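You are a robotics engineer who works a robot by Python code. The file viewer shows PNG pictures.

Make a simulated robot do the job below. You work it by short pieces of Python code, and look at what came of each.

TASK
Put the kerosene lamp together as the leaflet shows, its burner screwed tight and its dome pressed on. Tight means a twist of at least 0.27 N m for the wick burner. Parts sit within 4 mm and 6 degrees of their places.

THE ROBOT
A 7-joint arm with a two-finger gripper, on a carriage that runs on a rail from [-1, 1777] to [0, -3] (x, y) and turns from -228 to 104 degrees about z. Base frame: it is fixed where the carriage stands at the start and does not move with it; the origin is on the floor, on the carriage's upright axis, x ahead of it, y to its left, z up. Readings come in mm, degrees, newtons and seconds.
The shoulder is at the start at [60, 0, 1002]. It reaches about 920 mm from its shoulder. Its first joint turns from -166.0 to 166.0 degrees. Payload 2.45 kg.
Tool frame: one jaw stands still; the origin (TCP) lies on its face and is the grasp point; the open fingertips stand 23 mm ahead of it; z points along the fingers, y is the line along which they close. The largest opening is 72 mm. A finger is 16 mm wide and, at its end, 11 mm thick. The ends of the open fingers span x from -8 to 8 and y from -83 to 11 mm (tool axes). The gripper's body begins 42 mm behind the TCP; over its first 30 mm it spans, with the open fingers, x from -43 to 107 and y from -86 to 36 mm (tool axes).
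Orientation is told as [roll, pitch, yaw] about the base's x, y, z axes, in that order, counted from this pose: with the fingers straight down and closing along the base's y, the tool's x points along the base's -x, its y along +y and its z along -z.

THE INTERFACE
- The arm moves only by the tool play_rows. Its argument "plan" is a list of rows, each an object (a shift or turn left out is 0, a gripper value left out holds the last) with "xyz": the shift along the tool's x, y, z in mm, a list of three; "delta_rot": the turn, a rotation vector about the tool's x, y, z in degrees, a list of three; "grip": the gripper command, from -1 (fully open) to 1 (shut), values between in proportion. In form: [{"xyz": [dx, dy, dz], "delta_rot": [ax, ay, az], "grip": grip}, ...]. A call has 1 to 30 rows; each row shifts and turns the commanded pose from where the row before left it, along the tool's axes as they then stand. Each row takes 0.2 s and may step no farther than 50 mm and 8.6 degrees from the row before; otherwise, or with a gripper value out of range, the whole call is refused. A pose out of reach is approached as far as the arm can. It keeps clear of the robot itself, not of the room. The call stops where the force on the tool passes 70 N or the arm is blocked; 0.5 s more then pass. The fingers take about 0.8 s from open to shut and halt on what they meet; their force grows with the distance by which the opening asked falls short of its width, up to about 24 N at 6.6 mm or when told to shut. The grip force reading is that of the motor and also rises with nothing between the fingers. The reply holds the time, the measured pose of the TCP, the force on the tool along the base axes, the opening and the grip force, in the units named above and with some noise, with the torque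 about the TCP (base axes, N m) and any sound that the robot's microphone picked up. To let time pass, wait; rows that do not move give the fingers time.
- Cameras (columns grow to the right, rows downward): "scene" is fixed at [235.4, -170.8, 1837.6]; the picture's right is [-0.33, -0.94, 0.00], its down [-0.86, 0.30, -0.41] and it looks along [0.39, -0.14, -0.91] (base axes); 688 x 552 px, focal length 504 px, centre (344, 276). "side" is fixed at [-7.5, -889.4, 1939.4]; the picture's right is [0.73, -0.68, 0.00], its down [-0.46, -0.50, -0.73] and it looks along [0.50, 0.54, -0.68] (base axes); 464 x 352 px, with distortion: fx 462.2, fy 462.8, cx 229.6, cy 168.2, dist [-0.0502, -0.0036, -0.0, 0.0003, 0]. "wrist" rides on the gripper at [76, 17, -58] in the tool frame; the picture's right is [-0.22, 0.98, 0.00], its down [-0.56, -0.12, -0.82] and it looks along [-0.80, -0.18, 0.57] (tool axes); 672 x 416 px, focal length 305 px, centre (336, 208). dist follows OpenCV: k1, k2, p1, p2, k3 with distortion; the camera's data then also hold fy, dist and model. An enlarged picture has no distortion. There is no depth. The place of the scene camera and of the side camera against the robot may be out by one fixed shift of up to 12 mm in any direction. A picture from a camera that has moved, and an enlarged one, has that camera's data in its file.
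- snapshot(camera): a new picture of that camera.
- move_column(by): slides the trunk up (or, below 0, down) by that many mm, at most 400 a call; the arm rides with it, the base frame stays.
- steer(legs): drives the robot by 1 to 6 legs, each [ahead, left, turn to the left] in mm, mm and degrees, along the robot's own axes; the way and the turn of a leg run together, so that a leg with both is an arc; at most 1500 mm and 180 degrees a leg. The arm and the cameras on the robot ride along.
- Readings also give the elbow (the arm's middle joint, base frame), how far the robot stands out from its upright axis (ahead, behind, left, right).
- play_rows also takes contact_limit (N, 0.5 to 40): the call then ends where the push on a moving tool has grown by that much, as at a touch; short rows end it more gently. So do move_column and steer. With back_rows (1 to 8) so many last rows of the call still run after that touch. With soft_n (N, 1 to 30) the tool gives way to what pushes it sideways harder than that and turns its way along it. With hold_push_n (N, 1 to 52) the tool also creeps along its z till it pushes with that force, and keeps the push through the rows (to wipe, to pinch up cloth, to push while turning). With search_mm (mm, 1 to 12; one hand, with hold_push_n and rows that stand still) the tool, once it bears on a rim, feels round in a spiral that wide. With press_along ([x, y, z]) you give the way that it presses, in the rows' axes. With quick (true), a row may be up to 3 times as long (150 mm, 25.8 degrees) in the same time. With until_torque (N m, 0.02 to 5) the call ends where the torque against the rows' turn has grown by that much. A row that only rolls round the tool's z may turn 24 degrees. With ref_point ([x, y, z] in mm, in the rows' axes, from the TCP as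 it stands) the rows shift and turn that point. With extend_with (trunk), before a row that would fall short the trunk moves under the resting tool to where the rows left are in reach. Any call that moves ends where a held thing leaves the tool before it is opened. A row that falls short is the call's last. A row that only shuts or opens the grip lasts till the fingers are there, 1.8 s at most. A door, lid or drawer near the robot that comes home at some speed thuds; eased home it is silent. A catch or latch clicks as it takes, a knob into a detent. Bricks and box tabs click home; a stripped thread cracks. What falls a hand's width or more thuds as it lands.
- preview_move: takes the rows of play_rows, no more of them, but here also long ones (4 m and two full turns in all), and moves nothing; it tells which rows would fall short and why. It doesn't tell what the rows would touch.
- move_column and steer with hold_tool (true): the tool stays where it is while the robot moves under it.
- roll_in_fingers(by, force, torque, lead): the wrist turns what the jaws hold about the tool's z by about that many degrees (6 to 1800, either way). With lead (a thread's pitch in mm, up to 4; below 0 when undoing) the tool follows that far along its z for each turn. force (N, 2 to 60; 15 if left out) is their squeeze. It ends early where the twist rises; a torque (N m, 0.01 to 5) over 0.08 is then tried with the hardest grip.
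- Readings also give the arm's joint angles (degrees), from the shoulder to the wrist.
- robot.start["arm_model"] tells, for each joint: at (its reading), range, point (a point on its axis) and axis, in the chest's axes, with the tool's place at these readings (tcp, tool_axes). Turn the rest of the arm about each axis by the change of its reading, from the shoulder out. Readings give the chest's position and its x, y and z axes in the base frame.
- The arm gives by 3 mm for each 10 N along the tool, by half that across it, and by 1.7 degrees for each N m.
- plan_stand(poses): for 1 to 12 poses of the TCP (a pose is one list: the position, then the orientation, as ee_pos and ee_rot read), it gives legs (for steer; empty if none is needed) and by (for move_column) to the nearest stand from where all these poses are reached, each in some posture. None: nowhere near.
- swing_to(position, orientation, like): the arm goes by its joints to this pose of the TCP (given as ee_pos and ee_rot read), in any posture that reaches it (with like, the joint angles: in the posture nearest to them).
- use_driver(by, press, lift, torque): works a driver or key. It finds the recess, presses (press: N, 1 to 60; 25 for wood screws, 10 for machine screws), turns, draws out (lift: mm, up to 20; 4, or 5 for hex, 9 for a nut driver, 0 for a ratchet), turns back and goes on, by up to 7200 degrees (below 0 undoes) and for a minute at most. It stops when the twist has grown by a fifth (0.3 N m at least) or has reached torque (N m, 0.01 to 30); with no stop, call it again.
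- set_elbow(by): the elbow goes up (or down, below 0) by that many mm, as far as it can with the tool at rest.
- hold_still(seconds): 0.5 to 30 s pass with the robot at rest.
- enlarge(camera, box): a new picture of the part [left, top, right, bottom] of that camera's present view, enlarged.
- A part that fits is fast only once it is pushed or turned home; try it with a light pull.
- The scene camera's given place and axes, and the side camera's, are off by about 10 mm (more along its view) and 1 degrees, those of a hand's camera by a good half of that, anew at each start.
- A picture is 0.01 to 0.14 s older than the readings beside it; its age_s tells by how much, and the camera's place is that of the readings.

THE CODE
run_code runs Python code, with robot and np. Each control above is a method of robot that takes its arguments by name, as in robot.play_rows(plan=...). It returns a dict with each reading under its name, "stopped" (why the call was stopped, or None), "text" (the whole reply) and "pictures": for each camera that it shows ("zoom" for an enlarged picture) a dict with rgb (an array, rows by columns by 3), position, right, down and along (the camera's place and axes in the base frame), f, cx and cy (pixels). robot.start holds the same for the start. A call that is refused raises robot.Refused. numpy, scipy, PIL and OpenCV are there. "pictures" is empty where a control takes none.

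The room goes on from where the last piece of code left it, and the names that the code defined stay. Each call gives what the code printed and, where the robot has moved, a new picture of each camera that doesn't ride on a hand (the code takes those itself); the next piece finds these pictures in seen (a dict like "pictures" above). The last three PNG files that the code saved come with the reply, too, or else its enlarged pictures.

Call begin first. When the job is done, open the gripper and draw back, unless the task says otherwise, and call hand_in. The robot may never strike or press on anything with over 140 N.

Request:
begin()

```text
The code runs in /workdir/runs/start0.
clock: 0.0
ee_pos: [202.9, -384.9, 1194.4]
ee_rot: [0.1, 0.0, 0.1]
ft_force: [1.1, 0.6, 0.3]
moment: [-0.02, 0.01, 0.02]
grip_width: 71.9
gripper_force: 0.0
joint angles: [58.3, 6.9, -12.7, 94.5, -26.8, 94.3, -99.6]
elbow: [98.1, -76.3, 1400.8]
trunk travel left (down, up): [-485.0, 105.0]
robot x, y, heading: [0.3, 1.6, 0.0]
stands out: [262.0, 228.0, 1987.0, 471.0]
chest position: [0.3, -0.9, 1001.6]
chest axes: [[1.0, 0.0, 0.0], [0.0, 1.0, 0.0], [0.0, 0.0, 1.0]]
at 0 s; pictures: scene, side
```

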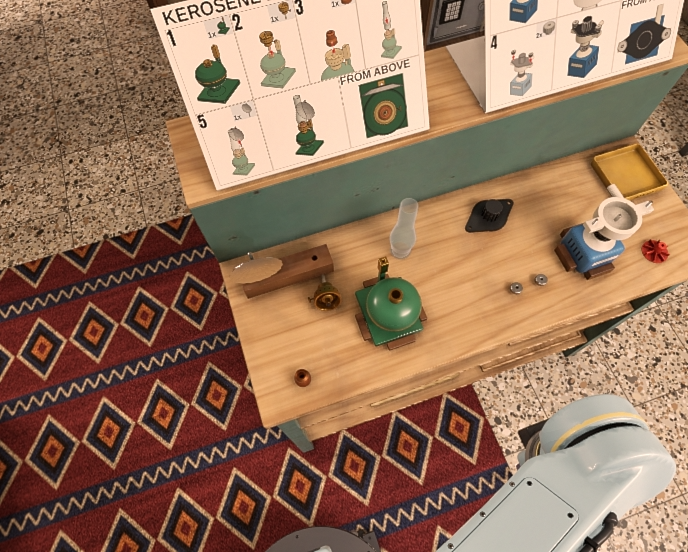

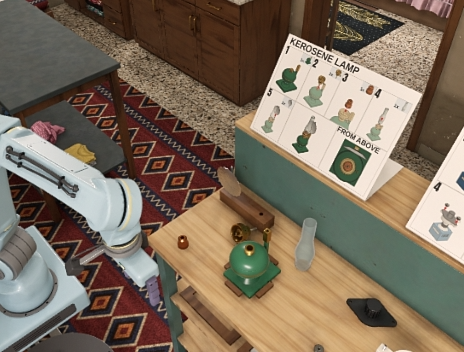

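```python
from PIL import Image
import numpy as np
def save(p,name): Image.fromarray(p['rgb']).save(name)
print(robot.start.keys())
for k,v in robot.start.items():
    if k not in('pictures',): print(k,v)
for c,p in robot.start['pictures'].items():
    print(c,{k:v for k,v in p.items() if k!='rgb'})
r=robot.enlarge(camera='side',box=[245,25,425,205]); save(r['pictures']['zoom'],'a.png')
r=robot.enlarge(camera='scene',box=[150,0,440,195]); save(r['pictures']['zoom'],'b.png')
r=robot.enlarge(camera='scene',box=[220,190,450,400]); save(r['pictures']['zoom'],'c.png')
print(r['pictures']['zoom']['rgb'].shape)
```

```text
dict_keys(['stopped', 'text', 'clock', 'ee_pos', 'ee_rot', 'ft_force', 'moment', 'grip_width', 'gripper_force', 'joint angles', 'elbow', 'trunk travel left (down, up)', 'robot x, y, heading', 'stands out', 'chest position', 'chest axes', 'pictures', 'arm_model'])
stopped None
text clock: 0.0
ee_pos: [202.9, -384.9, 1194.4]
ee_rot: [0.1, 0.0, 0.1]
ft_force: [1.1, 0.6, 0.3]
moment: [-0.02, 0.01, 0.02]
grip_width: 71.9
gripper_force: 0.0
joint angles: [58.3, 6.9, -12.7, 94.5, -26.8, 94.3, -99.6]
elbow: [98.1, -76.3, 1400.8]
trunk travel left (down, up): [-485.0, 105.0]
robot x, y, heading: [0.3, 1.6, 0.0]
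stands out: [262.0, 228.0, 1987.0, 471.0]
chest position: [0.3, -0.9, 1001.6]
chest axes: [[1.0, 0.0, 0.0], [0.0, 1.0, 0.0], [0.0, 0.0, 1.0]]
clock 0.0
ee_pos [202.9, -384.9, 1194.4]
ee_rot [0.1, 0.0, 0.1]
ft_force [1.1, 0.6, 0.3]
moment [-0.02, 0.01, 0.02]
grip_width 71.9
gripper_force 0.0
joint angles [58.3, 6.9, -12.7, 94.5, -26.8, 94.3, -99.6]
elbow [98.1, -76.3, 1400.8]
trunk travel left (down, up) [-485.0, 105.0]
robot x, y, heading [0.3, 1.6, 0.0]
stands out [262.0, 228.0, 1987.0, 471.0]
chest position [0.3, -0.9, 1001.6]
chest axes [[1.0, 0.0, 0.0], [0.0, 1.0, 0.0], [0.0, 0.0, 1.0]]
arm_model {'at': [58.34, 6.86, -12.7, 94.51, -26.79, 94.28, -99.57], 'range': [[-164.0, 164.0], [-84.0, 118.0], [-147.0, 147.0], [2.0, 147.0], [-164.0, 164.0], [-164.0, 164.0], [-172.0, 172.0]], 'point': [[60.0, 0.0, -168.4], [60.0, 0.0, 0.0], [67.6, -12.4, 120.9], [97.7, -77.2, 398.5], [133.8, -180.3, 415.9], [203.3, -385.0, 373.1], [203.3, -385.0, 303.1]], 'axis': [[0.0, 0.0, -1.0], [0.8511, 0.5249, 0.0], [0.0627, -0.1016, 0.9928], [0.9449, 0.3263, -0.0263], [0.3154, -0.9289, -0.1942], [0.8539, -0.1439, -0.5001], [0.0, 0.0, -1.0]], 'slides': [False, False, False, False, False, False, False], 'tcp': [203.3, -385.0, 191.5], 'tool_axes': [[-1.0, 0.0, 0.0], [0.0, 1.0, 0.0], [0.0, 0.0, -1.0]]}
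scene {'position': array([ 235.4, -170.8, 1837.6]), 'right': array([-0.332 , -0.9433,  0.    ]), 'down': array([-0.8606,  0.3029, -0.4095]), 'along': array([ 0.3863, -0.1359, -0.9123]), 'f': 503.6, 'cx': 344.0, 'cy': 276.0, 'age_s': 0.074}
wrist {'position': array([ 128.3, -366.4, 1251.1]), 'right': array([2.187e-01, 9.758e-01, 6.000e-04]), 'down': array([ 0.5578, -0.1255,  0.8205]), 'along': array([ 0.8007, -0.1791, -0.5717]), 'f': 305.1, 'cx': 336.0, 'cy': 208.0, 'age_s': 0.044}
side {'position': array([  -7.5, -889.4, 1939.4]), 'right': array([ 0.7334, -0.6798,  0.    ]), 'down': array([-0.4609, -0.4973, -0.735 ]), 'along': array([ 0.4996,  0.5391, -0.678 ]), 'f': 462.2, 'cx': 229.6, 'cy': 168.2, 'fy': 462.8, 'dist': array([-0.0502, -0.0036, -0.    ,  0.0003,  0.    ]), 'model': 'radial', 'age_s': 0.046}
(552, 688, 3)
at 0 s; pictures: a.png, b.png, c.png
```

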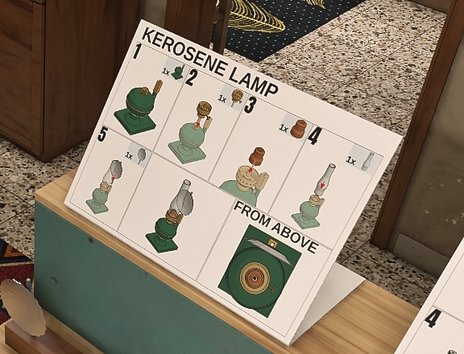

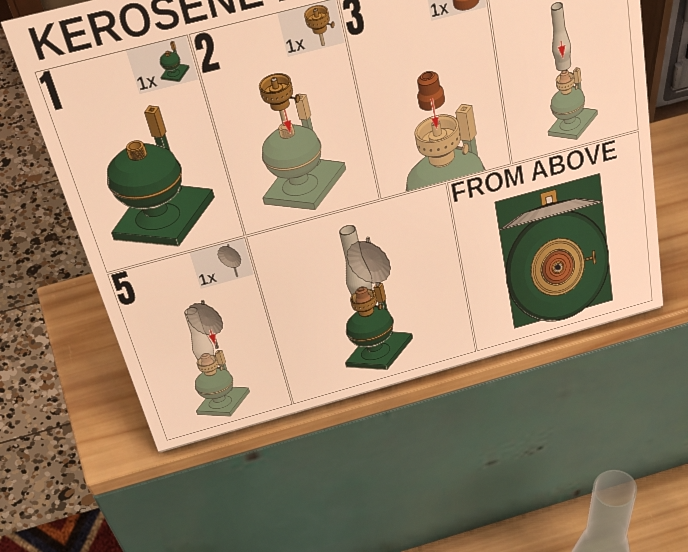

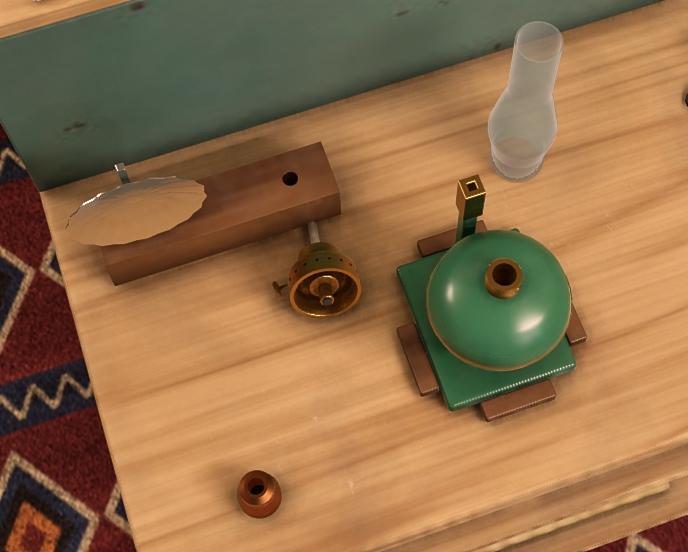

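```python
r=robot.enlarge(camera='scene',box=[225,0,340,92]); save(r['pictures']['zoom'],'a.png')
r=robot.enlarge(camera='scene',box=[200,85,335,190]); save(r['pictures']['zoom'],'b.png')
r=robot.enlarge(camera='scene',box=[320,55,435,147]); save(r['pictures']['zoom'],'c.png')
```

```text
at 0 s; pictures: a.png, b.png, c.png
```

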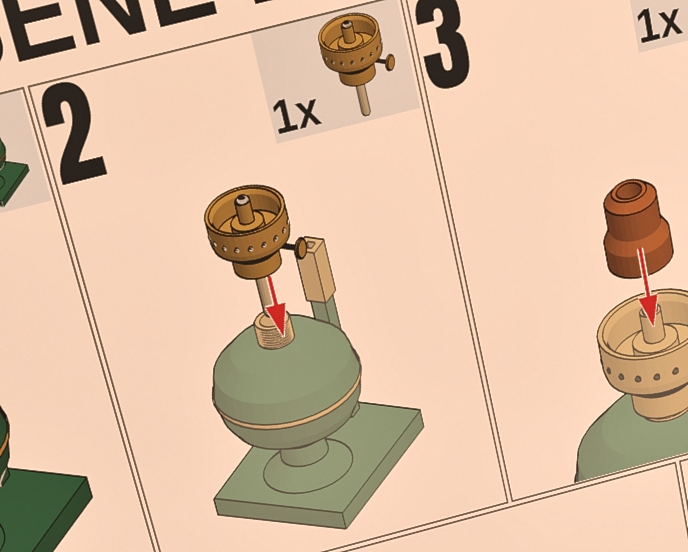

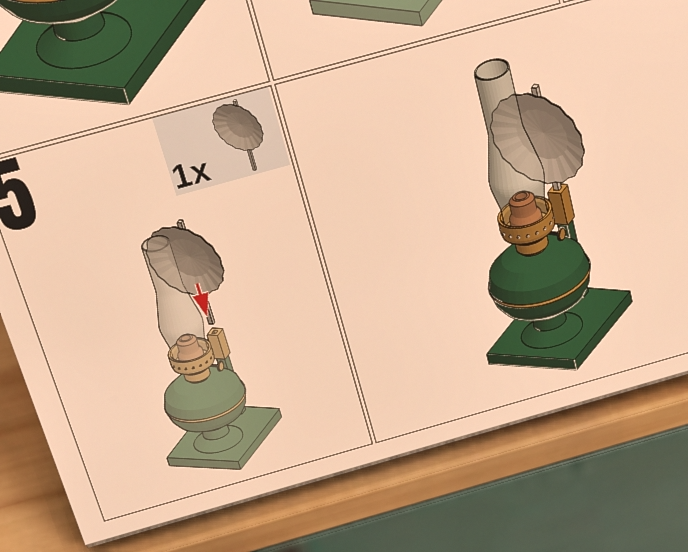

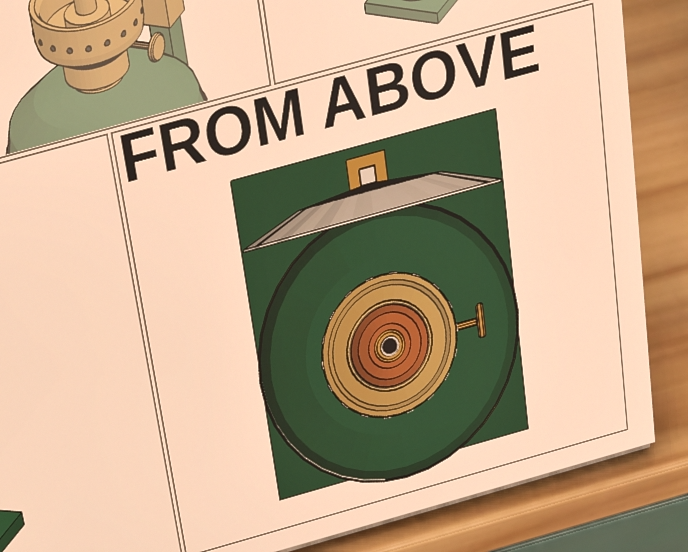

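```python
r=robot.enlarge(camera='scene',box=[225,230,355,330]); save(r['pictures']['zoom'],'a.png')
r=robot.enlarge(camera='side',box=[170,160,330,305]); save(r['pictures']['zoom'],'b.png')
r=robot.enlarge(camera='side',box=[205,165,295,255]); save(r['pictures']['zoom'],'c.png')
```

```text
at 0 s; pictures: a.png, b.png, c.png
```

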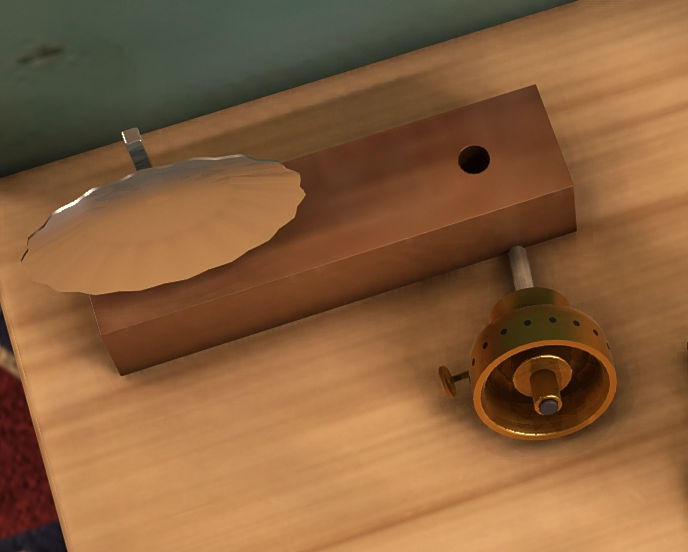

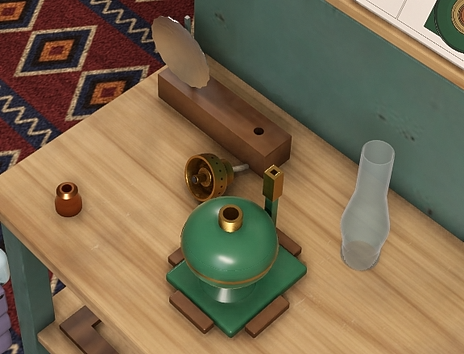

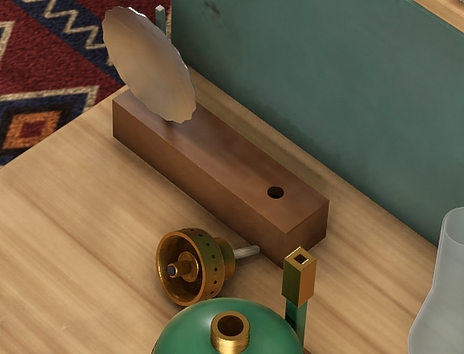

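```python
import cv2
from scipy.spatial.transform import Rotation as Rot
np.set_printoptions(precision=2,suppress=True,linewidth=160)
def ray(p,u,v):
    if 'dist' in p and p['dist'] is not None and np.any(p['dist']):
        K=np.array([[p['f'],0,p['cx']],[0,p.get('fy',p['f']),p['cy']],[0,0,1]])
        x,y=cv2.undistortPoints(np.array([[[u,v]]],float),K,np.array(p['dist'],float))[0,0]
    else:
        x=(u-p['cx'])/p['f']; y=(v-p['cy'])/p.get('fy',p['f'])
    d=np.array(p['along'])+x*np.array(p['right'])+y*np.array(p['down'])
    return np.array(p['position'],float),d/np.linalg.norm(d)
def proj(p,X):
    X=np.atleast_2d(X)-p['position']
    z=X@p['along']; x=X@p['right']/z; y=X@p['down']/z
    if 'dist' in p and p['dist'] is not None:
        r2=x*x+y*y; k=1+p['dist'][0]*r2+p['dist'][1]*r2*r2; x=x*k;y=y*k
    return np.stack([p['cx']+p['f']*x,p['cy']+p.get('fy',p['f'])*y],-1).squeeze()
def tri(*obs):
    A=np.zeros((3,3));b=np.zeros(3);rs=[]
    for p,u,v in obs:
        o,d=ray(p,u,v);M=np.eye(3)-np.outer(d,d);A+=M;b+=M@o;rs.append((o,M))
    X=np.linalg.solve(A,b)
    return X,np.array([np.linalg.norm(M@(X-o)) for o,M in rs])
def onz(p,u,v,z):
    o,d=ray(p,u,v);return o+d*(z-o[2])/d[2]
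sc=robot.enlarge(camera='scene',box=[220,190,450,400])['pictures']['zoom']
sd=robot.enlarge(camera='side',box=[170,160,330,305])['pictures']['zoom']
print({k:v for k,v in sc.items() if k!='rgb'})
for n,a,b in [('neck',(504,273),(231,213)),('socket',(471,186),(273,172)),('hole',(290,178),(258,131)),('dome',(258,486),(67,189)),('chim top',(539,41),(377,151)),('refl top',(120,166),(188,18)),('wicktip',(327,300),(196,180)),('base corner',(451,409),(166,276)),('base c2',(577,367),(232,331))]:
    print(n,*tri((sc,*a),(sd,*b)))
save(robot.start['pictures']['wrist'],'a.png')
```

```text
{'position': array([ 235.4, -170.8, 1837.6]), 'right': array([-0.33, -0.94,  0.  ]), 'down': array([-0.86,  0.3 , -0.41]), 'along': array([ 0.39, -0.14, -0.91]), 'f': 1323.7, 'cx': 367.7, 'cy': 226.1, 'age_s': 0.074}
neck [ 536.64 -378.83  971.  ] [0.5 0.5]
socket [ 601.64 -377.99  985.35] [0.23 0.23]
hole [ 697.8  -267.64  888.15] [0. 0.]
dome [ 472.35 -168.98  875.11] [0.44 0.44]
chim top [ 675.8  -455.76 1027.32] [0.9 0.9]
refl top [ 691.83 -145.65 1000.88] [0.02 0.02]
wicktip [ 594.91 -263.65  874.23] [0.52 0.52]
base corner [ 487.52 -327.55  848.66] [0.52 0.52]
base c2 [ 487.54 -431.95  854.19] [3. 3.]
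at 0 s; pictures: a.png
```

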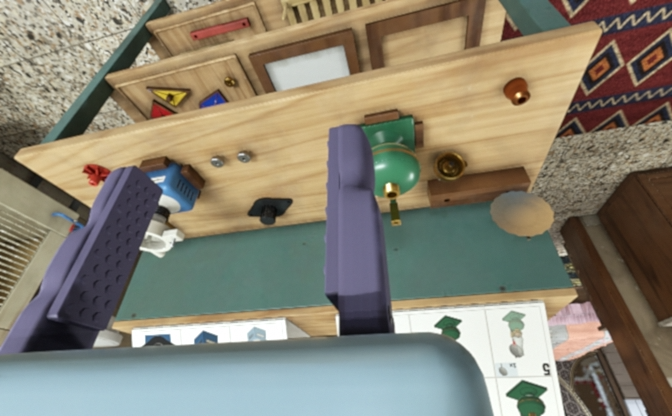

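```python
R0=np.diag([-1.,1,-1])
def Rof(rpy): return Rot.from_euler('xyz',rpy,degrees=True).as_matrix()@R0
def rpyof(R): return Rot.from_matrix(R@R0).as_euler('xyz',degrees=True)
last=robot.start
def brief(r):
    print('t',r.get('clock'),'pos',r['ee_pos'],'rot',r['ee_rot'],'F',r['ft_force'],'M',r['moment'],'w',r['grip_width'],'gf',r['gripper_force'],'stop',r['stopped'])
def upd(r,show=True):
    global last
    last=r
    if show: brief(r)
    return r
def pose(): return np.array(last['ee_pos'],float),Rof(last['ee_rot'])
def mkrows(p0,Ra,p1,Rb,step=30,astep=6,grip=None):
    p0=np.array(p0,float);p1=np.array(p1,float)
    rv=Rot.from_matrix(Ra.T@Rb).as_rotvec(degrees=True)
    n=int(max(1,np.ceil(np.linalg.norm(p1-p0)/step),np.ceil(np.linalg.norm(rv)/astep)))
    rows=[];R=Ra.copy();dR=Rot.from_rotvec(rv/n,degrees=True).as_matrix()
    for i in range(n):
        row={'xyz':[float(x) for x in R.T@((p1-p0)/n)],'delta_rot':[float(x) for x in rv/n]}
        if grip is not None: row['grip']=grip
        rows.append(row);R=R@dR
    return rows
def goto(p,R=None,step=30,astep=6,grip=None,show=True,**kw):
    p0,Ra=pose()
    if R is None: R=Ra
    R=np.array(R,float)
    if R.shape==(3,): R=Rof(R)
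    rows=mkrows(p0,Ra,p,R,step,astep,grip)
    for i in range(0,len(rows),30):
        r=upd(robot.play_rows(plan=rows[i:i+30],**kw),False)
        if r['stopped']: break
    if show: brief(r)
    return r
def prev(p,R):
    p0,Ra=pose()
    R=np.array(R,float)
    if R.shape==(3,): R=Rof(R)
    r=robot.preview_move(plan=mkrows(p0,Ra,p,R,60,10));print(r['text']);return r
views={}
def snap(name,fn=None,box=None,cam='wrist'):
    r=robot.snapshot(camera=cam) if box is None else robot.enlarge(camera=cam,box=[int(round(b)) for b in box])
    p=r['pictures'][cam if box is None else 'zoom']
    p['tcp']=pose()
    views[name]=p
    if fn: save(p,fn)
    return p
prev([450,-300,1130],[0,15,0])
r=goto([450,-300,1130],[0,15,0]);print(r['text'])
p=snap('v1','a.png');print({k:v for k,v in p.items() if k!='rgb'})
```

```text
every row is in reach
t 2.3 pos [448.8, -299.3, 1128.8] rot [-0.1, 14.9, -0.3] F [0.3, -0.3, -0.3] M [0.02, 0.0, -0.01] w 71.9 gf 0.2 stop None
clock: 2.3
ee_pos: [448.8, -299.3, 1128.8]
ee_rot: [-0.1, 14.9, -0.3]
ft_force: [0.3, -0.3, -0.3]
moment: [0.02, 0.0, -0.01]
grip_width: 71.9
gripper_force: 0.2
joint angles: [32.4, 25.1, -3.1, 80.3, -40.5, 105.1, -67.0]
elbow: [233.1, -114.6, 1352.2]
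joints allow a turn about the tool's z of: [340.0, -110.0]
trunk travel left (down, up): [-485.0, 105.0]
robot x, y, heading: [0.3, 1.6, 0.0]
stands out: [561.0, 228.0, 1987.0, 386.0]
chest position: [-0.1, -0.9, 1001.6]
chest axes: [[1.0, -0.0001, 0.0004], [0.0001, 1.0, 0.0], [-0.0004, 0.0, 1.0]]
{'position': array([ 391.6, -282. , 1204.9]), 'right': array([ 0.21,  0.97, -0.06]), 'down': array([ 0.75, -0.13,  0.65]), 'along': array([ 0.62, -0.18, -0.76]), 'f': 305.1, 'cx': 336.0, 'cy': 208.0, 'age_s': 0.034, 'tcp': (array([ 448.8, -299.3, 1128.8]), array([[-0.97,  0.  , -0.26],
       [ 0.01,  1.  , -0.  ],
       [ 0.26, -0.  , -0.97]]))}
at 2 s; pictures: scene, side, a.png
```

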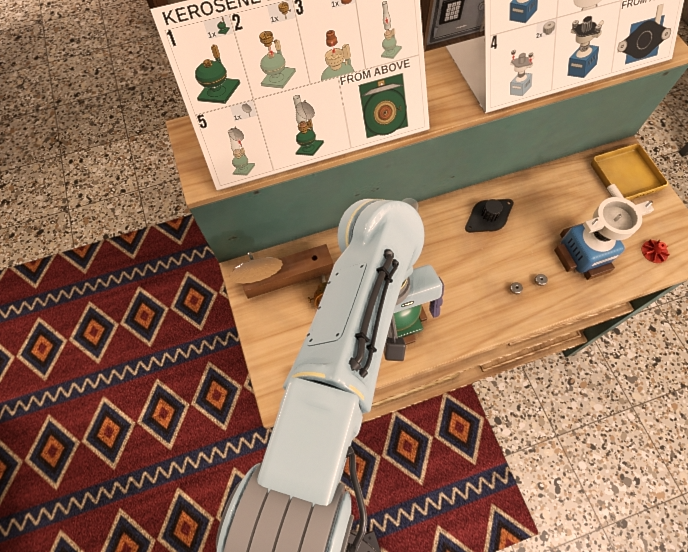

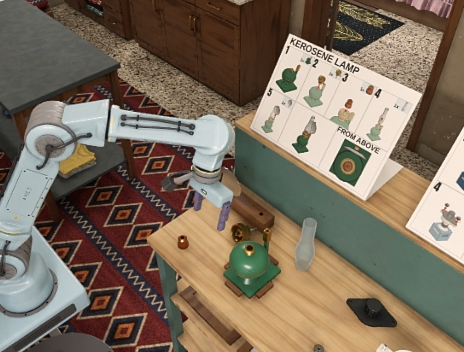

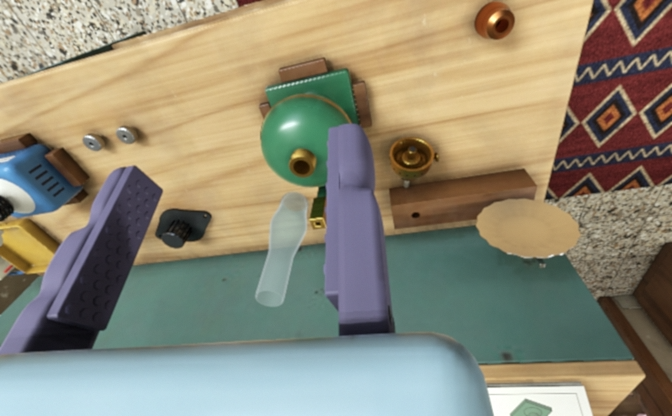

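```python
poses=[('v2',[520,-220,1080],[0,15,0]),('v3',[500,-330,1090],[0,25,0]),('v4',[520,-420,1100],[0,10,45]),('v5',[500,-230,1080],[0,10,-40]),('v6',[560,-230,1090],[0,10,-90])]
for n,pp,rr in poses:
    r=goto(pp,rr)
    upd(robot.hold_still(seconds=0.5))
    snap(n)
    print(last['joint angles'])
def mosaic(names,fn,cols=2):
    ims=[views[n]['rgb'] for n in names]
    while len(ims)%cols: ims.append(np.zeros_like(ims[0]))
    Image.fromarray(np.vstack([np.hstack(ims[i:i+cols]) for i in range(0,len(ims),cols)])).save(fn)
mosaic(['v2','v3','v4','v5','v6'],'a.png')
```

```text
t 3.6 pos [520.9, -221.1, 1081.7] rot [-0.2, 15.0, 0.2] F [0.9, -0.3, -0.2] M [0.0, 0.0, -0.02] w 71.9 gf 0.1 stop None
t 4.2 pos [521.0, -220.9, 1081.7] rot [-0.2, 15.0, 0.3] F [-0.5, -0.3, -0.5] M [-0.01, 0.02, 0.0] w 71.9 gf 0.0 stop None
[23.3, 30.1, -0.3, 80.4, -36.8, 100.0, -53.2]
t 5.4 pos [499.8, -330.8, 1089.4] rot [0.3, 25.2, 0.0] F [0.1, -0.3, 0.3] M [-0.01, 0.03, -0.02] w 71.9 gf 0.1 stop None
t 5.9 pos [499.7, -330.7, 1089.5] rot [0.2, 25.1, -0.1] F [0.1, 1.4, -0.9] M [0.0, 0.0, 0.01] w 71.9 gf 0.1 stop None
[29.9, 39.9, -5.7, 63.0, -52.1, 121.5, -76.1]
t 8.0 pos [521.3, -420.4, 1099.6] rot [0.2, 10.0, 44.8] F [-0.7, -0.1, -0.4] M [-0.02, 0.0, 0.0] w 71.9 gf 0.0 stop None
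t 8.5 pos [520.1, -418.7, 1098.9] rot [0.2, 10.0, 44.7] F [0.3, 0.2, 0.0] M [-0.01, -0.02, -0.02] w 71.9 gf 0.1 stop None
[42.0, 42.0, 5.7, 54.9, -45.6, 102.4, -112.9]
t 11.8 pos [499.3, -230.2, 1079.4] rot [0.1, 9.7, -39.8] F [-0.3, 0.0, 0.1] M [-0.03, 0.0, 0.01] w 71.9 gf 0.1 stop None
t 12.3 pos [499.6, -230.5, 1079.0] rot [0.2, 9.9, -39.5] F [0.1, 0.9, -0.1] M [0.01, -0.01, 0.04] w 71.9 gf 0.0 stop None
[25.5, 26.2, -4.3, 86.9, -23.4, 91.5, -18.3]
t 14.3 pos [559.5, -230.9, 1089.0] rot [-0.1, 9.9, -90.2] F [-0.2, 0.3, 1.4] M [0.01, 0.0, 0.0] w 71.9 gf 0.0 stop None
t 14.8 pos [559.5, -231.0, 1089.0] rot [-0.1, 9.9, -90.2] F [-0.7, -0.1, 0.5] M [-0.03, 0.02, 0.0] w 71.9 gf 0.1 stop None
[19.0, 32.0, -14.3, 76.1, -12.1, 94.1, 26.2]
at 15 s; pictures: scene, side, a.png
```

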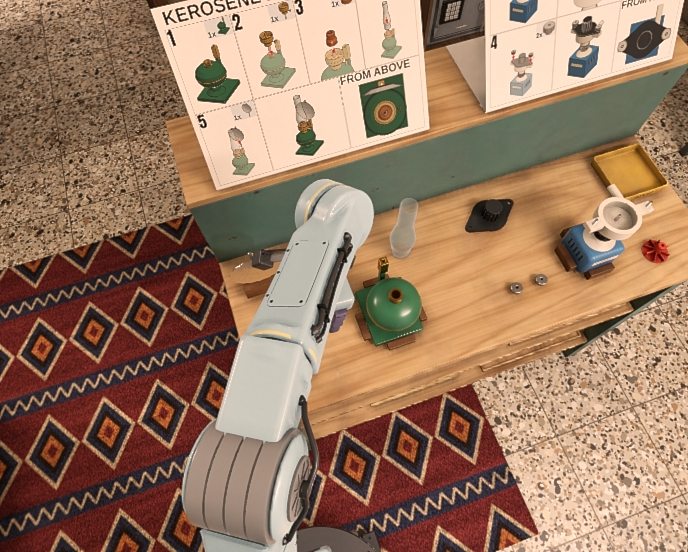

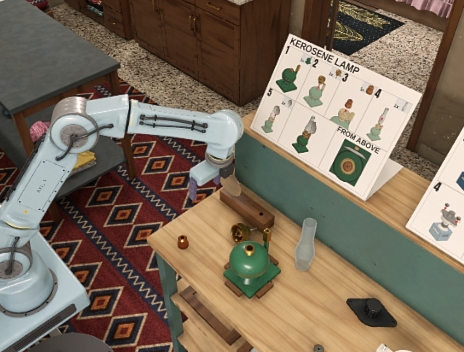

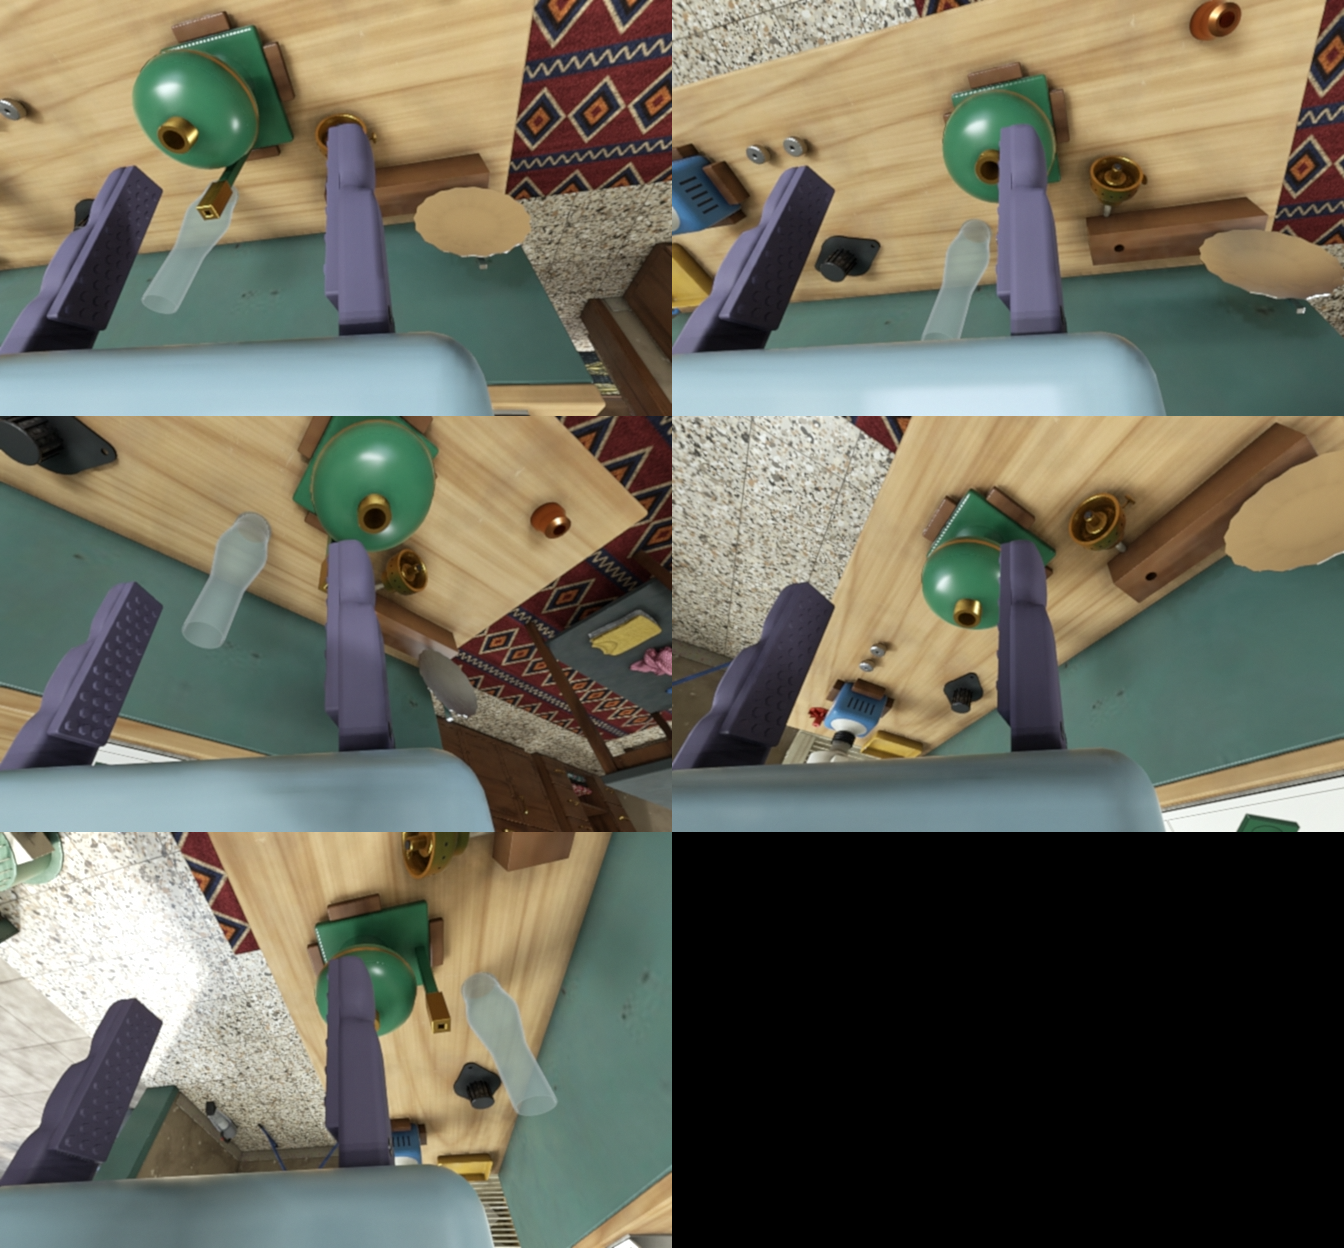

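```python
poses=[('v7',[600,-290,1100],[0,0,-135]),('v8',[600,-270,1090],[0,10,-180]),('v9',[590,-370,1100],[0,10,-180])]
for n,pp,rr in poses:
    r=goto(pp,rr)
    upd(robot.hold_still(seconds=0.5))
    snap(n)
    print(last['joint angles'])
mosaic(['v7','v8','v9'],'a.png')
for n in views:
    p=views[n];t,R=p['tcp']
    print(n,R.T@(p['position']-t),R.T@p['right'],R.T@p['down'],R.T@p['along'])
```

```text
t 17.1 pos [600.5, -289.0, 1101.1] rot [0.1, 0.1, -135.2] F [0.1, 0.3, 0.0] M [-0.01, 0.02, 0.02] w 71.9 gf 0.1 stop None
t 17.6 pos [600.0, -289.3, 1101.6] rot [0.1, 0.1, -135.2] F [-0.2, 0.2, 0.0] M [0.01, 0.03, 0.01] w 71.9 gf 0.0 stop None
[14.9, 41.4, -28.4, 59.3, -12.3, 100.0, 65.1]
t 19.5 pos [600.6, -267.5, 1089.4] rot [0.1, 10.1, -179.9] F [-0.6, -0.1, 0.1] M [0.01, 0.04, -0.02] w 71.9 gf 0.1 stop None
t 20.0 pos [600.7, -267.5, 1089.7] rot [0.2, 10.0, -179.6] F [1.5, -0.1, -0.2] M [0.04, 0.03, 0.02] w 71.9 gf 0.1 stop None
[5.7, 37.7, -40.0, 73.3, 7.4, 83.0, 109.0]
t 21.2 pos [589.0, -372.9, 1097.1] rot [0.0, 10.0, 179.9] F [0.3, -0.4, 0.4] M [0.0, -0.04, 0.03] w 71.9 gf 0.1 stop None
t 21.7 pos [588.9, -373.0, 1097.1] rot [0.2, 10.0, 179.7] F [-0.4, 0.4, 0.2] M [0.0, -0.02, -0.01] w 71.9 gf 0.1 stop None
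[20.4, 45.0, -37.7, 56.8, 5.1, 94.7, 99.4]
v1 [ 74.93  16.9  -58.84] [-0.22  0.98  0.  ] [-0.56 -0.12 -0.82] [-0.8  -0.18  0.57]
v2 [ 74.19  17.5  -56.28] [-0.22  0.98 -0.  ] [-0.56 -0.13 -0.82] [-0.8  -0.18  0.57]
v3 [ 76.52  16.52 -57.85] [-0.22  0.98  0.  ] [-0.56 -0.12 -0.82] [-0.8  -0.18  0.57]
v4 [ 74.65  15.92 -58.37] [-0.22  0.98  0.  ] [-0.56 -0.12 -0.82] [-0.8  -0.18  0.57]
v5 [ 76.9   17.54 -58.18] [-0.22  0.98  0.  ] [-0.56 -0.12 -0.82] [-0.8  -0.18  0.57]
v6 [ 77.51  16.87 -57.56] [-0.22  0.98  0.  ] [-0.56 -0.12 -0.82] [-0.8  -0.18  0.57]
v7 [ 75.61  16.31 -57.04] [-0.22  0.98 -0.  ] [-0.56 -0.12 -0.82] [-0.8  -0.18  0.57]
v8 [ 76.2   16.15 -57.28] [-0.22  0.98  0.  ] [-0.56 -0.13 -0.82] [-0.8  -0.18  0.57]
v9 [ 76.08  15.37 -58.93] [-0.22  0.98  0.  ] [-0.56 -0.12 -0.82] [-0.8  -0.18  0.57]
at 22 s; pictures: scene, side, a.png
```

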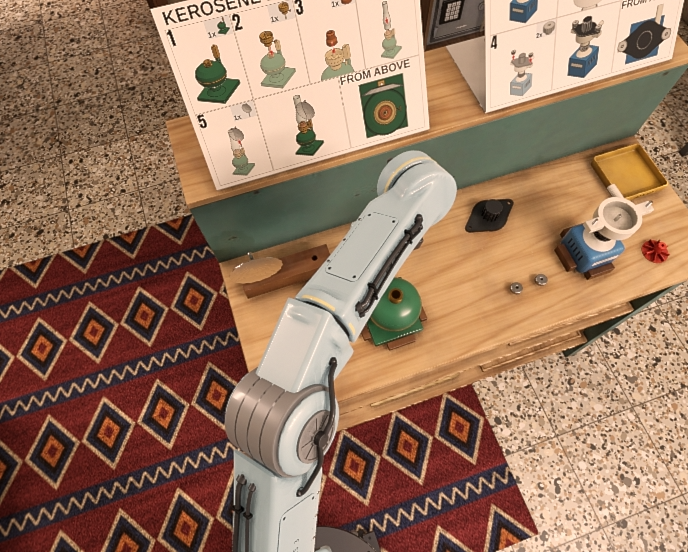

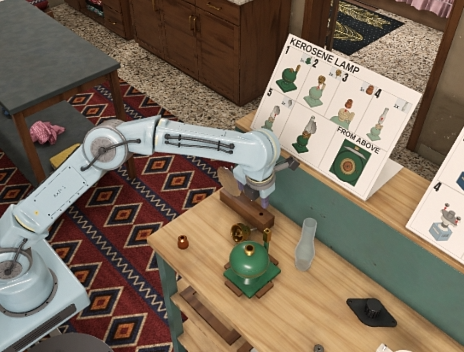

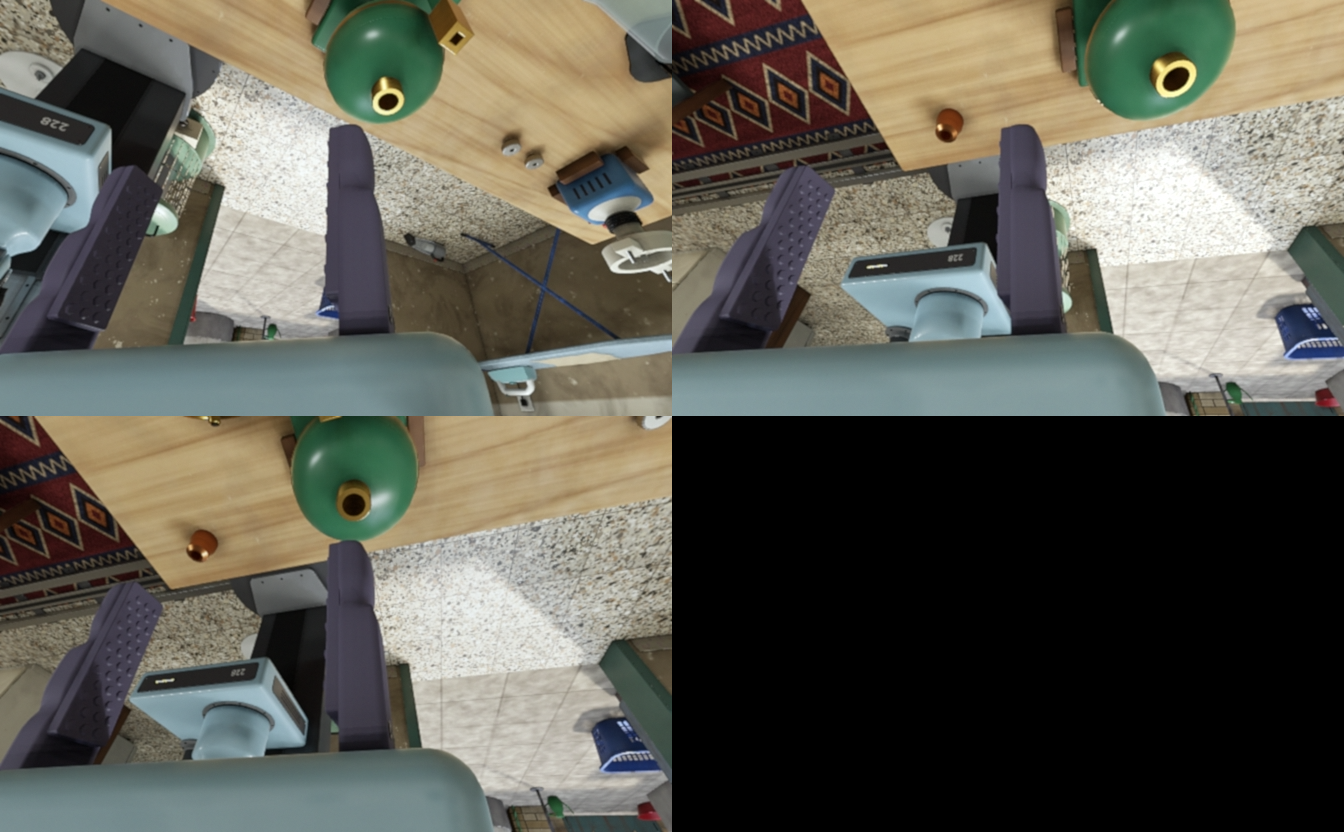

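```python
for i in range(8):
    r=robot.hold_still(seconds=0.5)
    s=robot.snapshot(camera='wrist');p=s['pictures']['wrist']
    print(r['ee_pos'],r['ee_rot'],r['joint angles'],p['position'],np.round(p['along']*1000,1),s.get('ee_pos'))
print(s.keys(),s['text'])
```

```text
[588.9, -373.0, 1097.1] [0.2, 10.0, 179.7] [20.4, 45.0, -37.7, 56.8, 5.1, 94.7, 99.4] [ 653.5 -388.4 1168.5] [-686.9  180.2 -704.1] None
[589.0, -373.0, 1097.1] [0.2, 10.0, 179.7] [20.4, 45.0, -37.7, 56.8, 5.1, 94.7, 99.4] [ 653.5 -388.4 1168.5] [-686.9  180.1 -704.1] None
[589.0, -373.0, 1097.1] [0.2, 10.0, 179.7] [20.4, 45.0, -37.7, 56.8, 5.1, 94.7, 99.4] [ 653.5 -388.4 1168.4] [-686.9  180.1 -704.1] None
[589.0, -373.0, 1097.1] [0.2, 10.0, 179.7] [20.4, 45.0, -37.7, 56.8, 5.1, 94.7, 99.4] [ 653.5 -388.5 1168.4] [-686.9  180.2 -704.1] None
[589.0, -373.0, 1097.1] [0.2, 10.0, 179.7] [20.4, 45.0, -37.7, 56.8, 5.1, 94.7, 99.4] [ 653.5 -388.5 1168.4] [-686.9  180.2 -704.1] None
[589.0, -373.0, 1097.1] [0.2, 10.0, 179.7] [20.4, 45.0, -37.7, 56.8, 5.1, 94.7, 99.4] [ 653.5 -388.5 1168.4] [-686.9  180.2 -704.1] None
[589.0, -373.0, 1097.1] [0.2, 10.0, 179.7] [20.4, 45.0, -37.7, 56.8, 5.1, 94.7, 99.4] [ 653.5 -388.5 1168.4] [-686.9  180.2 -704.1] None
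[589.0, -373.0, 1097.1] [0.2, 10.0, 179.7] [20.4, 45.0, -37.7, 56.8, 5.1, 94.7, 99.4] [ 653.5 -388.5 1168.4] [-686.9  180.2 -704.1] None
dict_keys(['stopped', 'text', 'taken', 'pictures']) taken
at 26 s; pictures: scene, side
```

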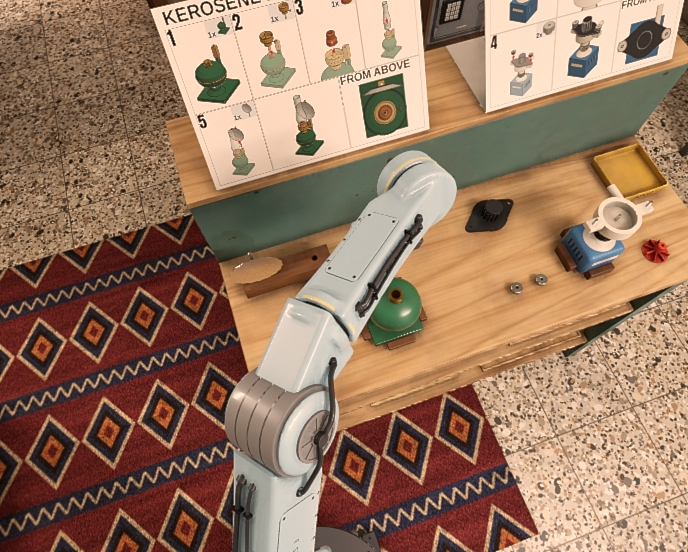

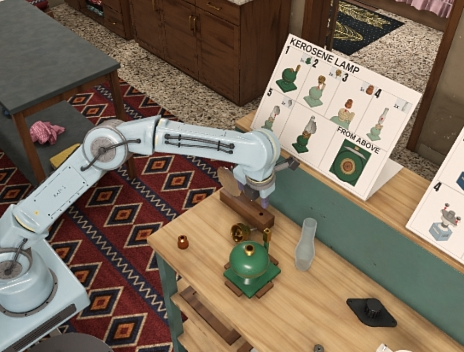

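```python
from scipy.optimize import least_squares
def camR(p): return np.stack([p['right'],p['down'],p['along']],1)
names=['v%d'%i for i in range(1,10)]
views['v0']=dict(robot.start['pictures']['wrist']);views['v0']['tcp']=(np.array(robot.start['ee_pos']),Rof(robot.start['ee_rot']))
names=['v0']+names
for n in names:
    p=views[n];t,R=p['tcp']
    print(n,Rot.from_matrix(R.T@camR(p)).as_euler('xyz',degrees=True))
mask=np.full((416,672),255,np.uint8)
cv2.fillPoly(mask,[np.array([[0,345],[40,280],[90,195],[125,158],[170,185],[110,335],[320,328],[320,120],[370,118],[398,325],[470,335],[498,416],[0,416]])],0)
sift=cv2.SIFT_create(nfeatures=6000,contrastThreshold=0.01)
F={}
for n in names:
    g=cv2.cvtColor(views[n]['rgb'],cv2.COLOR_RGB2GRAY)
    k,d=sift.detectAndCompute(g,mask);F[n]=(np.array([x.pt for x in k]),d)
bf=cv2.BFMatcher()
M=[]
for i,a in enumerate(names):
    for b in names[i+1:]:
        ms=bf.knnMatch(F[a][1],F[b][1],k=2);c=0
        for m,m2 in ms:
            if m.distance<0.72*m2.distance:
                ua=F[a][0][m.queryIdx];ub=F[b][0][m.trainIdx]
                X,e=tri((views[a],*ua),(views[b],*ub))
                da=(X-views[a]['position'])@views[a]['along']
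                if da>80 and da<3000 and X[2]>-100 and e[0]/da<0.02: M.append((a,b,ua,ub));c+=1
        if c: print(a,b,c,end='; ')
print(len(M))
```

```text
v0 [-55.15  -0.06 102.73]
v1 [-54.94  -0.02 102.56]
v2 [-54.99   0.11 102.66]
v3 [-54.96  -0.1  102.55]
v4 [-55.05  -0.02 102.57]
v5 [-55.08   0.   102.58]
v6 [-55.04  -0.11 102.51]
v7 [-54.99   0.04 102.42]
v8 [-54.98  -0.03 102.79]
v9 [-55.02  -0.03 102.58]
v0 v1 231; v0 v2 164; v0 v3 86; v0 v4 4; v0 v5 11; v0 v6 11; v0 v7 5; v0 v8 9; v0 v9 7; v1 v2 504; v1 v3 416; v1 v4 54; v1 v5 92; v1 v6 46; v1 v7 13; v1 v8 25; v1 v9 24; v2 v3 201; v2 v4 30; v2 v5 123; v2 v6 45; v2 v7 4; v2 v8 23; v2 v9 14; v3 v4 55; v3 v5 142; v3 v6 29; v3 v7 13; v3 v8 21; v3 v9 21; v4 v5 22; v4 v6 16; v4 v7 7; v4 v8 10; v4 v9 23; v5 v6 106; v5 v7 24; v5 v8 16; v5 v9 12; v6 v7 195; v6 v8 144; v6 v9 134; v7 v8 336; v7 v9 308; v8 v9 1350; 5126
at 26 s; pictures: none, as the robot has not moved
```

```python
Rc0=Rot.from_matrix([views[n]['tcp'][1].T@camR(views[n]) for n in names]).mean().as_matrix()
tc0=np.mean([views[n]['tcp'][1].T@(views[n]['position']-views[n]['tcp'][0]) for n in names],0)
print(tc0,Rc0)
rng=np.random.default_rng(0)
from collections import defaultdict
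G=defaultdict(list)
for a,b,ua,ub in M: G[(a,b)].append((ua,ub))
for k in G:
    L=G[k];idx=rng.permutation(len(L))[:100];G[k]=(np.array([L[i][0] for i in idx]),np.array([L[i][1] for i in idx]))
def campose(n,x,mode):
    p=views[n]
    if mode==0: R=camR(p);t=p['position']
    else: t,Rt=p['tcp'];R=Rt@Rc0;t=t+Rt@tc0
    return R@Rot.from_rotvec(x[3:6],degrees=True).as_matrix(),t+R@Rc0.T@x[:3]
def res(x,mode):
    out=[];P={n:campose(n,x,mode) for n in names};f=305.1*(1+x[6]/100)
    for (a,b),(ua,ub) in G.items():
        Ra,ta=P[a];Rb,tb=P[b]
        da=np.c_[(ua-[336+x[7],208+x[7]])/f,np.ones(len(ua))]@Ra.T;db=np.c_[(ub-[336+x[7],208+x[7]])/f,np.ones(len(ub))]@Rb.T
        bl=(tb-ta)/np.linalg.norm(tb-ta)
        na=np.cross(bl,da);nb=np.cross(bl,db)
        e=np.sum(na*db,1)/np.sqrt(np.sum(na**2,1)+np.sum(nb**2,1))*f
        out.append(e)
    return np.concatenate(out+[np.array([x[6]*100,(x[7]+0.5)*100])])
for mode in (0,1):
    x0=np.zeros(8);x0[7]=-0.5
    print(mode,np.median(np.abs(res(x0,mode))))
    s=least_squares(res,x0,args=(mode,),loss='cauchy',f_scale=0.3)
    print(s.x,np.median(np.abs(s.fun)), np.sqrt(np.diag(np.linalg.inv(s.jac.T@s.jac)))*0.3)
    if mode==0: xcal=s.x.copy()
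```

```text
[ 75.72  16.78 -57.7 ] [[-0.22 -0.56 -0.8 ]
 [ 0.98 -0.12 -0.18]
 [ 0.   -0.82  0.57]]
0 1.1636661384370417
[-3.64  2.55 -0.77 -0.06 -0.89  0.36  0.   -0.01] 0.30233297526482855 [0.2  0.11 0.29 0.03 0.03 0.02 0.   0.15]
1 1.1817286918103314
[-6.1   1.99  6.96  0.   -1.07  0.42  0.   -0.5 ] 0.35026368192248203 [0.2  0.1  0.32 0.02 0.02 0.02 0.   0.  ]
at 26 s; pictures: none, as the robot has not moved
```

```python
def res2(x,st,sr):
    out=[];f=305.1;P={}
    for i,n in enumerate(names):
        R,t=campose(n,x,0);d=x[6+6*i:12+6*i]
        P[n]=(Rot.from_rotvec(d[3:],degrees=True).as_matrix()@R,t+d[:3])
    for (a,b),(ua,ub) in G.items():
        Ra,ta=P[a];Rb,tb=P[b]
        da=np.c_[(ua-[335.75,207.75])/f,np.ones(len(ua))]@Ra.T;db=np.c_[(ub-[335.75,207.75])/f,np.ones(len(ub))]@Rb.T
        bl=(tb-ta)/np.linalg.norm(tb-ta)
        na=np.cross(bl,da);nb=np.cross(bl,db)
        e=np.sum(na*db,1)/np.sqrt(np.sum(na**2,1)+np.sum(nb**2,1))*f/0.25
        out.append(np.sign(e)*np.sqrt(np.log1p(e*e)*2))
    d=x[6:].reshape(-1,6)
    return np.concatenate(out+[(d[:,:3]/st).ravel(),(d[:,3:]/sr).ravel(),x[:3]/4,x[3:6]/0.7])
x0=np.r_[xcal[:6],np.zeros(6*len(names))]
s=least_squares(res2,x0,args=(0.8,0.12))
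print(s.x[:6],np.sqrt(np.diag(np.linalg.inv(s.jac.T@s.jac)))[:6])
e=np.sqrt(np.expm1(s.fun[:-66]**2/2))*0.25;print(np.median(e))
for i,n in enumerate(names):
    p=views[n];t,R=p['tcp']
    print(n,s.x[6+6*i:12+6*i],'tcp-cam',t+R@tc0-p['position'],Rot.from_matrix(R@Rc0@camR(p).T).as_rotvec(degrees=True))
xba=s.x.copy()
```

```text
[-4.44  2.39 -0.76  0.07 -1.06  0.58] [0.74 0.45 2.24 0.04 0.1  0.1 ]
0.1282936594970447
v0 [-0.18 -0.48  0.43 -0.01  0.08  0.02] tcp-cam [-1.14 -1.95  1.03] [0.07 0.12 0.14]
v1 [-0.14  0.43 -0.06 -0.01  0.01 -0.03] tcp-cam [-1.05 -0.11 -0.9 ] [-0.03 -0.08 -0.03]
v2 [-0.63 -0.25  1.04 -0.03 -0.09  0.04] tcp-cam [-1.1  -0.72  1.77] [-0.11  0.    0.1 ]
v3 [ 0.11  0.31  0.7   0.12 -0.02 -0.06] tcp-cam [ 0.67  0.26 -0.48] [ 0.04 -0.07 -0.07]
v4 [ 0.07 -0.03 -0.21  0.04 -0.03 -0.04] tcp-cam [-1.43 -0.21 -0.47] [-0.02  0.02 -0.02]
v5 [ 1.05 -0.18 -0.38 -0.07  0.11 -0.05] tcp-cam [ 0.36 -1.28 -0.68] [ 0.03  0.05 -0.01]
v6 [ 0.42 -0.44 -0.24 -0.07 -0.08  0.02] tcp-cam [-0.09 -1.79 -0.17] [ 0.   -0.07 -0.1 ]
v7 [-0.6   0.87 -0.55 -0.05  0.04 -0.07] tcp-cam [ 0.41 -0.26  0.66] [ 0.04  0.06 -0.18]
v8 [-0.55 -0.12 -0.01 -0.02 -0.13  0.05] tcp-cam [-0.55 -0.63  0.33] [-0.03  0.05  0.19]
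v9 [ 0.45 -0.12 -0.72  0.08 -0.04  0.04] tcp-cam [-0.15 -1.42 -1.27] [-0.   -0.   -0.02]
at 26 s; pictures: none, as the robot has not moved
```

```python
from PIL import ImageDraw
xcal=xba[:6].copy()
def fix(p,x=None):
    x=xcal if x is None else x
    q=dict(p);R=camR(p)
    q['position']=p['position']+R@Rc0.T@x[:3]
    R2=R@Rot.from_rotvec(x[3:6],degrees=True).as_matrix()
    q['right'],q['down'],q['along']=R2.T
    return q
def toolpose(p):
    R=camR(p)@Rc0.T
    return p['position']-R@tc0,R
def toolcam(p,x=None):
    q=fix(p,x);t,R=toolpose(p)
    q['position']=R.T@(q['position']-t)
    for k in('right','down','along'): q[k]=R.T@q[k]
    return q
def draw(p,pts,fn,lines=(),col='red'):
    im=Image.fromarray(p['rgb']);d=ImageDraw.Draw(im)
    for X in pts:
        u,v=proj(p,X);d.ellipse([u-2,v-2,u+2,v+2],outline=col)
    for L in lines:
        d.line([tuple(x) for x in proj(p,np.array(L))],fill=col)
    if fn: im.save(fn)
    return np.array(im)
pa=snap('fa',box=[290,100,420,180]);pb=snap('fb',box=[70,140,200,220])
def rect(y0,y1,z=23): return [[-8,y0,z],[8,y0,z],[8,y1,z],[-8,y1,z],[-8,y0,z]]
L=[rect(0,11),rect(-72,-83),[[8,0,23],[8,0,-20]],[[8,-72,23],[8,-72,-20]],[[-8,-72,23],[-8,-72,-20]]]
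draw(toolcam(pa),[],'a.png',L);draw(toolcam(pb),[],'b.png',L)
print(tc0+xcal[:3])
```

```text
[ 71.27  19.17 -58.46]
at 26 s; pictures: a.png, b.png
```

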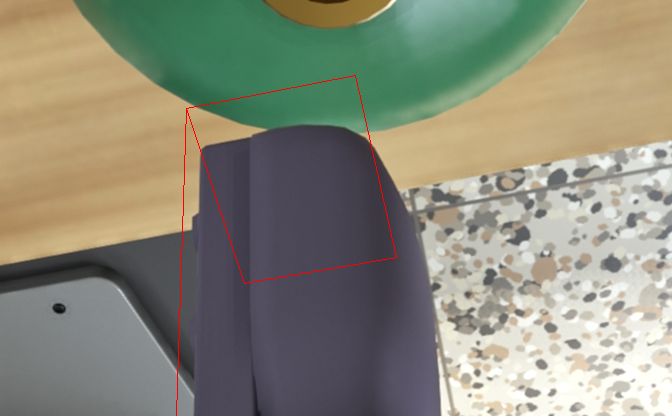

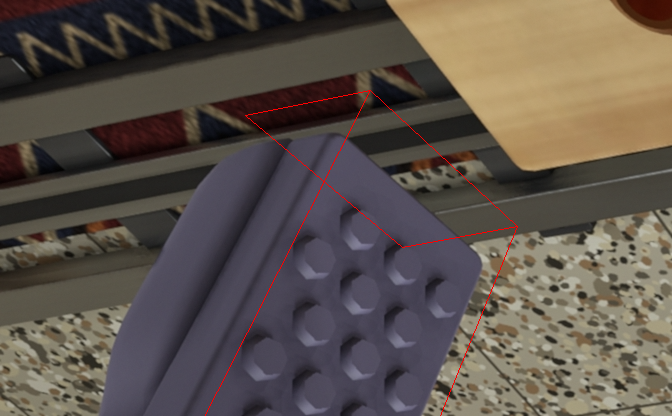

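```python
xcal[2]=2.0
def zoomat(name,X,size=110,fn=None,cam='wrist'):
    p=snap(name+'_full',cam=cam)
    q=fix(p) if cam=='wrist' else p
    u,v=proj(q,X);H,W=p['rgb'].shape[:2]
    w=size;h=size*H/W
    l=min(max(u-w/2,0),W-w);t=min(max(v-h/2,0),H-h)
    z=snap(name,fn,[l,t,l+w,t+h],cam)
    return z
prev([600,-285,1010],[0,45,180])
goto([590,-285,1080],[0,30,180])
r=goto([600,-285,1010],[0,45,180]);upd(robot.hold_still(seconds=0.5));print(last['text'])
zoomat('b1',[625,-265,865],200,'a.png');save(views['b1_full'],'b.png')
```

```text
every row is in reach
t 27.0 pos [590.3, -284.6, 1083.9] rot [-0.3, 29.7, 179.6] F [0.3, 1.0, -0.4] M [0.02, -0.02, -0.01] w 71.9 gf 0.1 stop None
t 28.1 pos [599.1, -284.7, 1011.5] rot [0.1, 45.4, -179.7] F [-0.5, 0.0, 0.4] M [-0.03, -0.02, -0.01] w 71.9 gf 0.0 stop None
t 28.6 pos [599.0, -284.6, 1011.7] rot [0.1, 45.4, -179.7] F [-0.5, -1.0, 1.0] M [-0.01, 0.0, -0.03] w 71.9 gf 0.1 stop None
clock: 28.6
ee_pos: [599.0, -284.6, 1011.7]
ee_rot: [0.1, 45.4, -179.7]
ft_force: [-0.5, -1.0, 1.0]
mean force: [0.2, -0.15, -0.08]
moment: [-0.01, 0.0, -0.03]
grip_width: 71.9
gripper_force: 0.1
joint angles: [23.1, 31.1, -16.1, 103.2, 72.6, 37.3, 67.5]
elbow: [278.2, -106.5, 1327.2]
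trunk travel left (down, up): [-485.0, 105.0]
robot x, y, heading: [0.3, 1.6, 0.0]
stands out: [626.0, 228.0, 1987.0, 343.0]
chest position: [0.3, -0.9, 1001.6]
chest axes: [[1.0, 0.0, 0.0], [0.0, 1.0, 0.0], [0.0, 0.0, 1.0]]
at 29 s; pictures: scene, side, a.png, b.png
```

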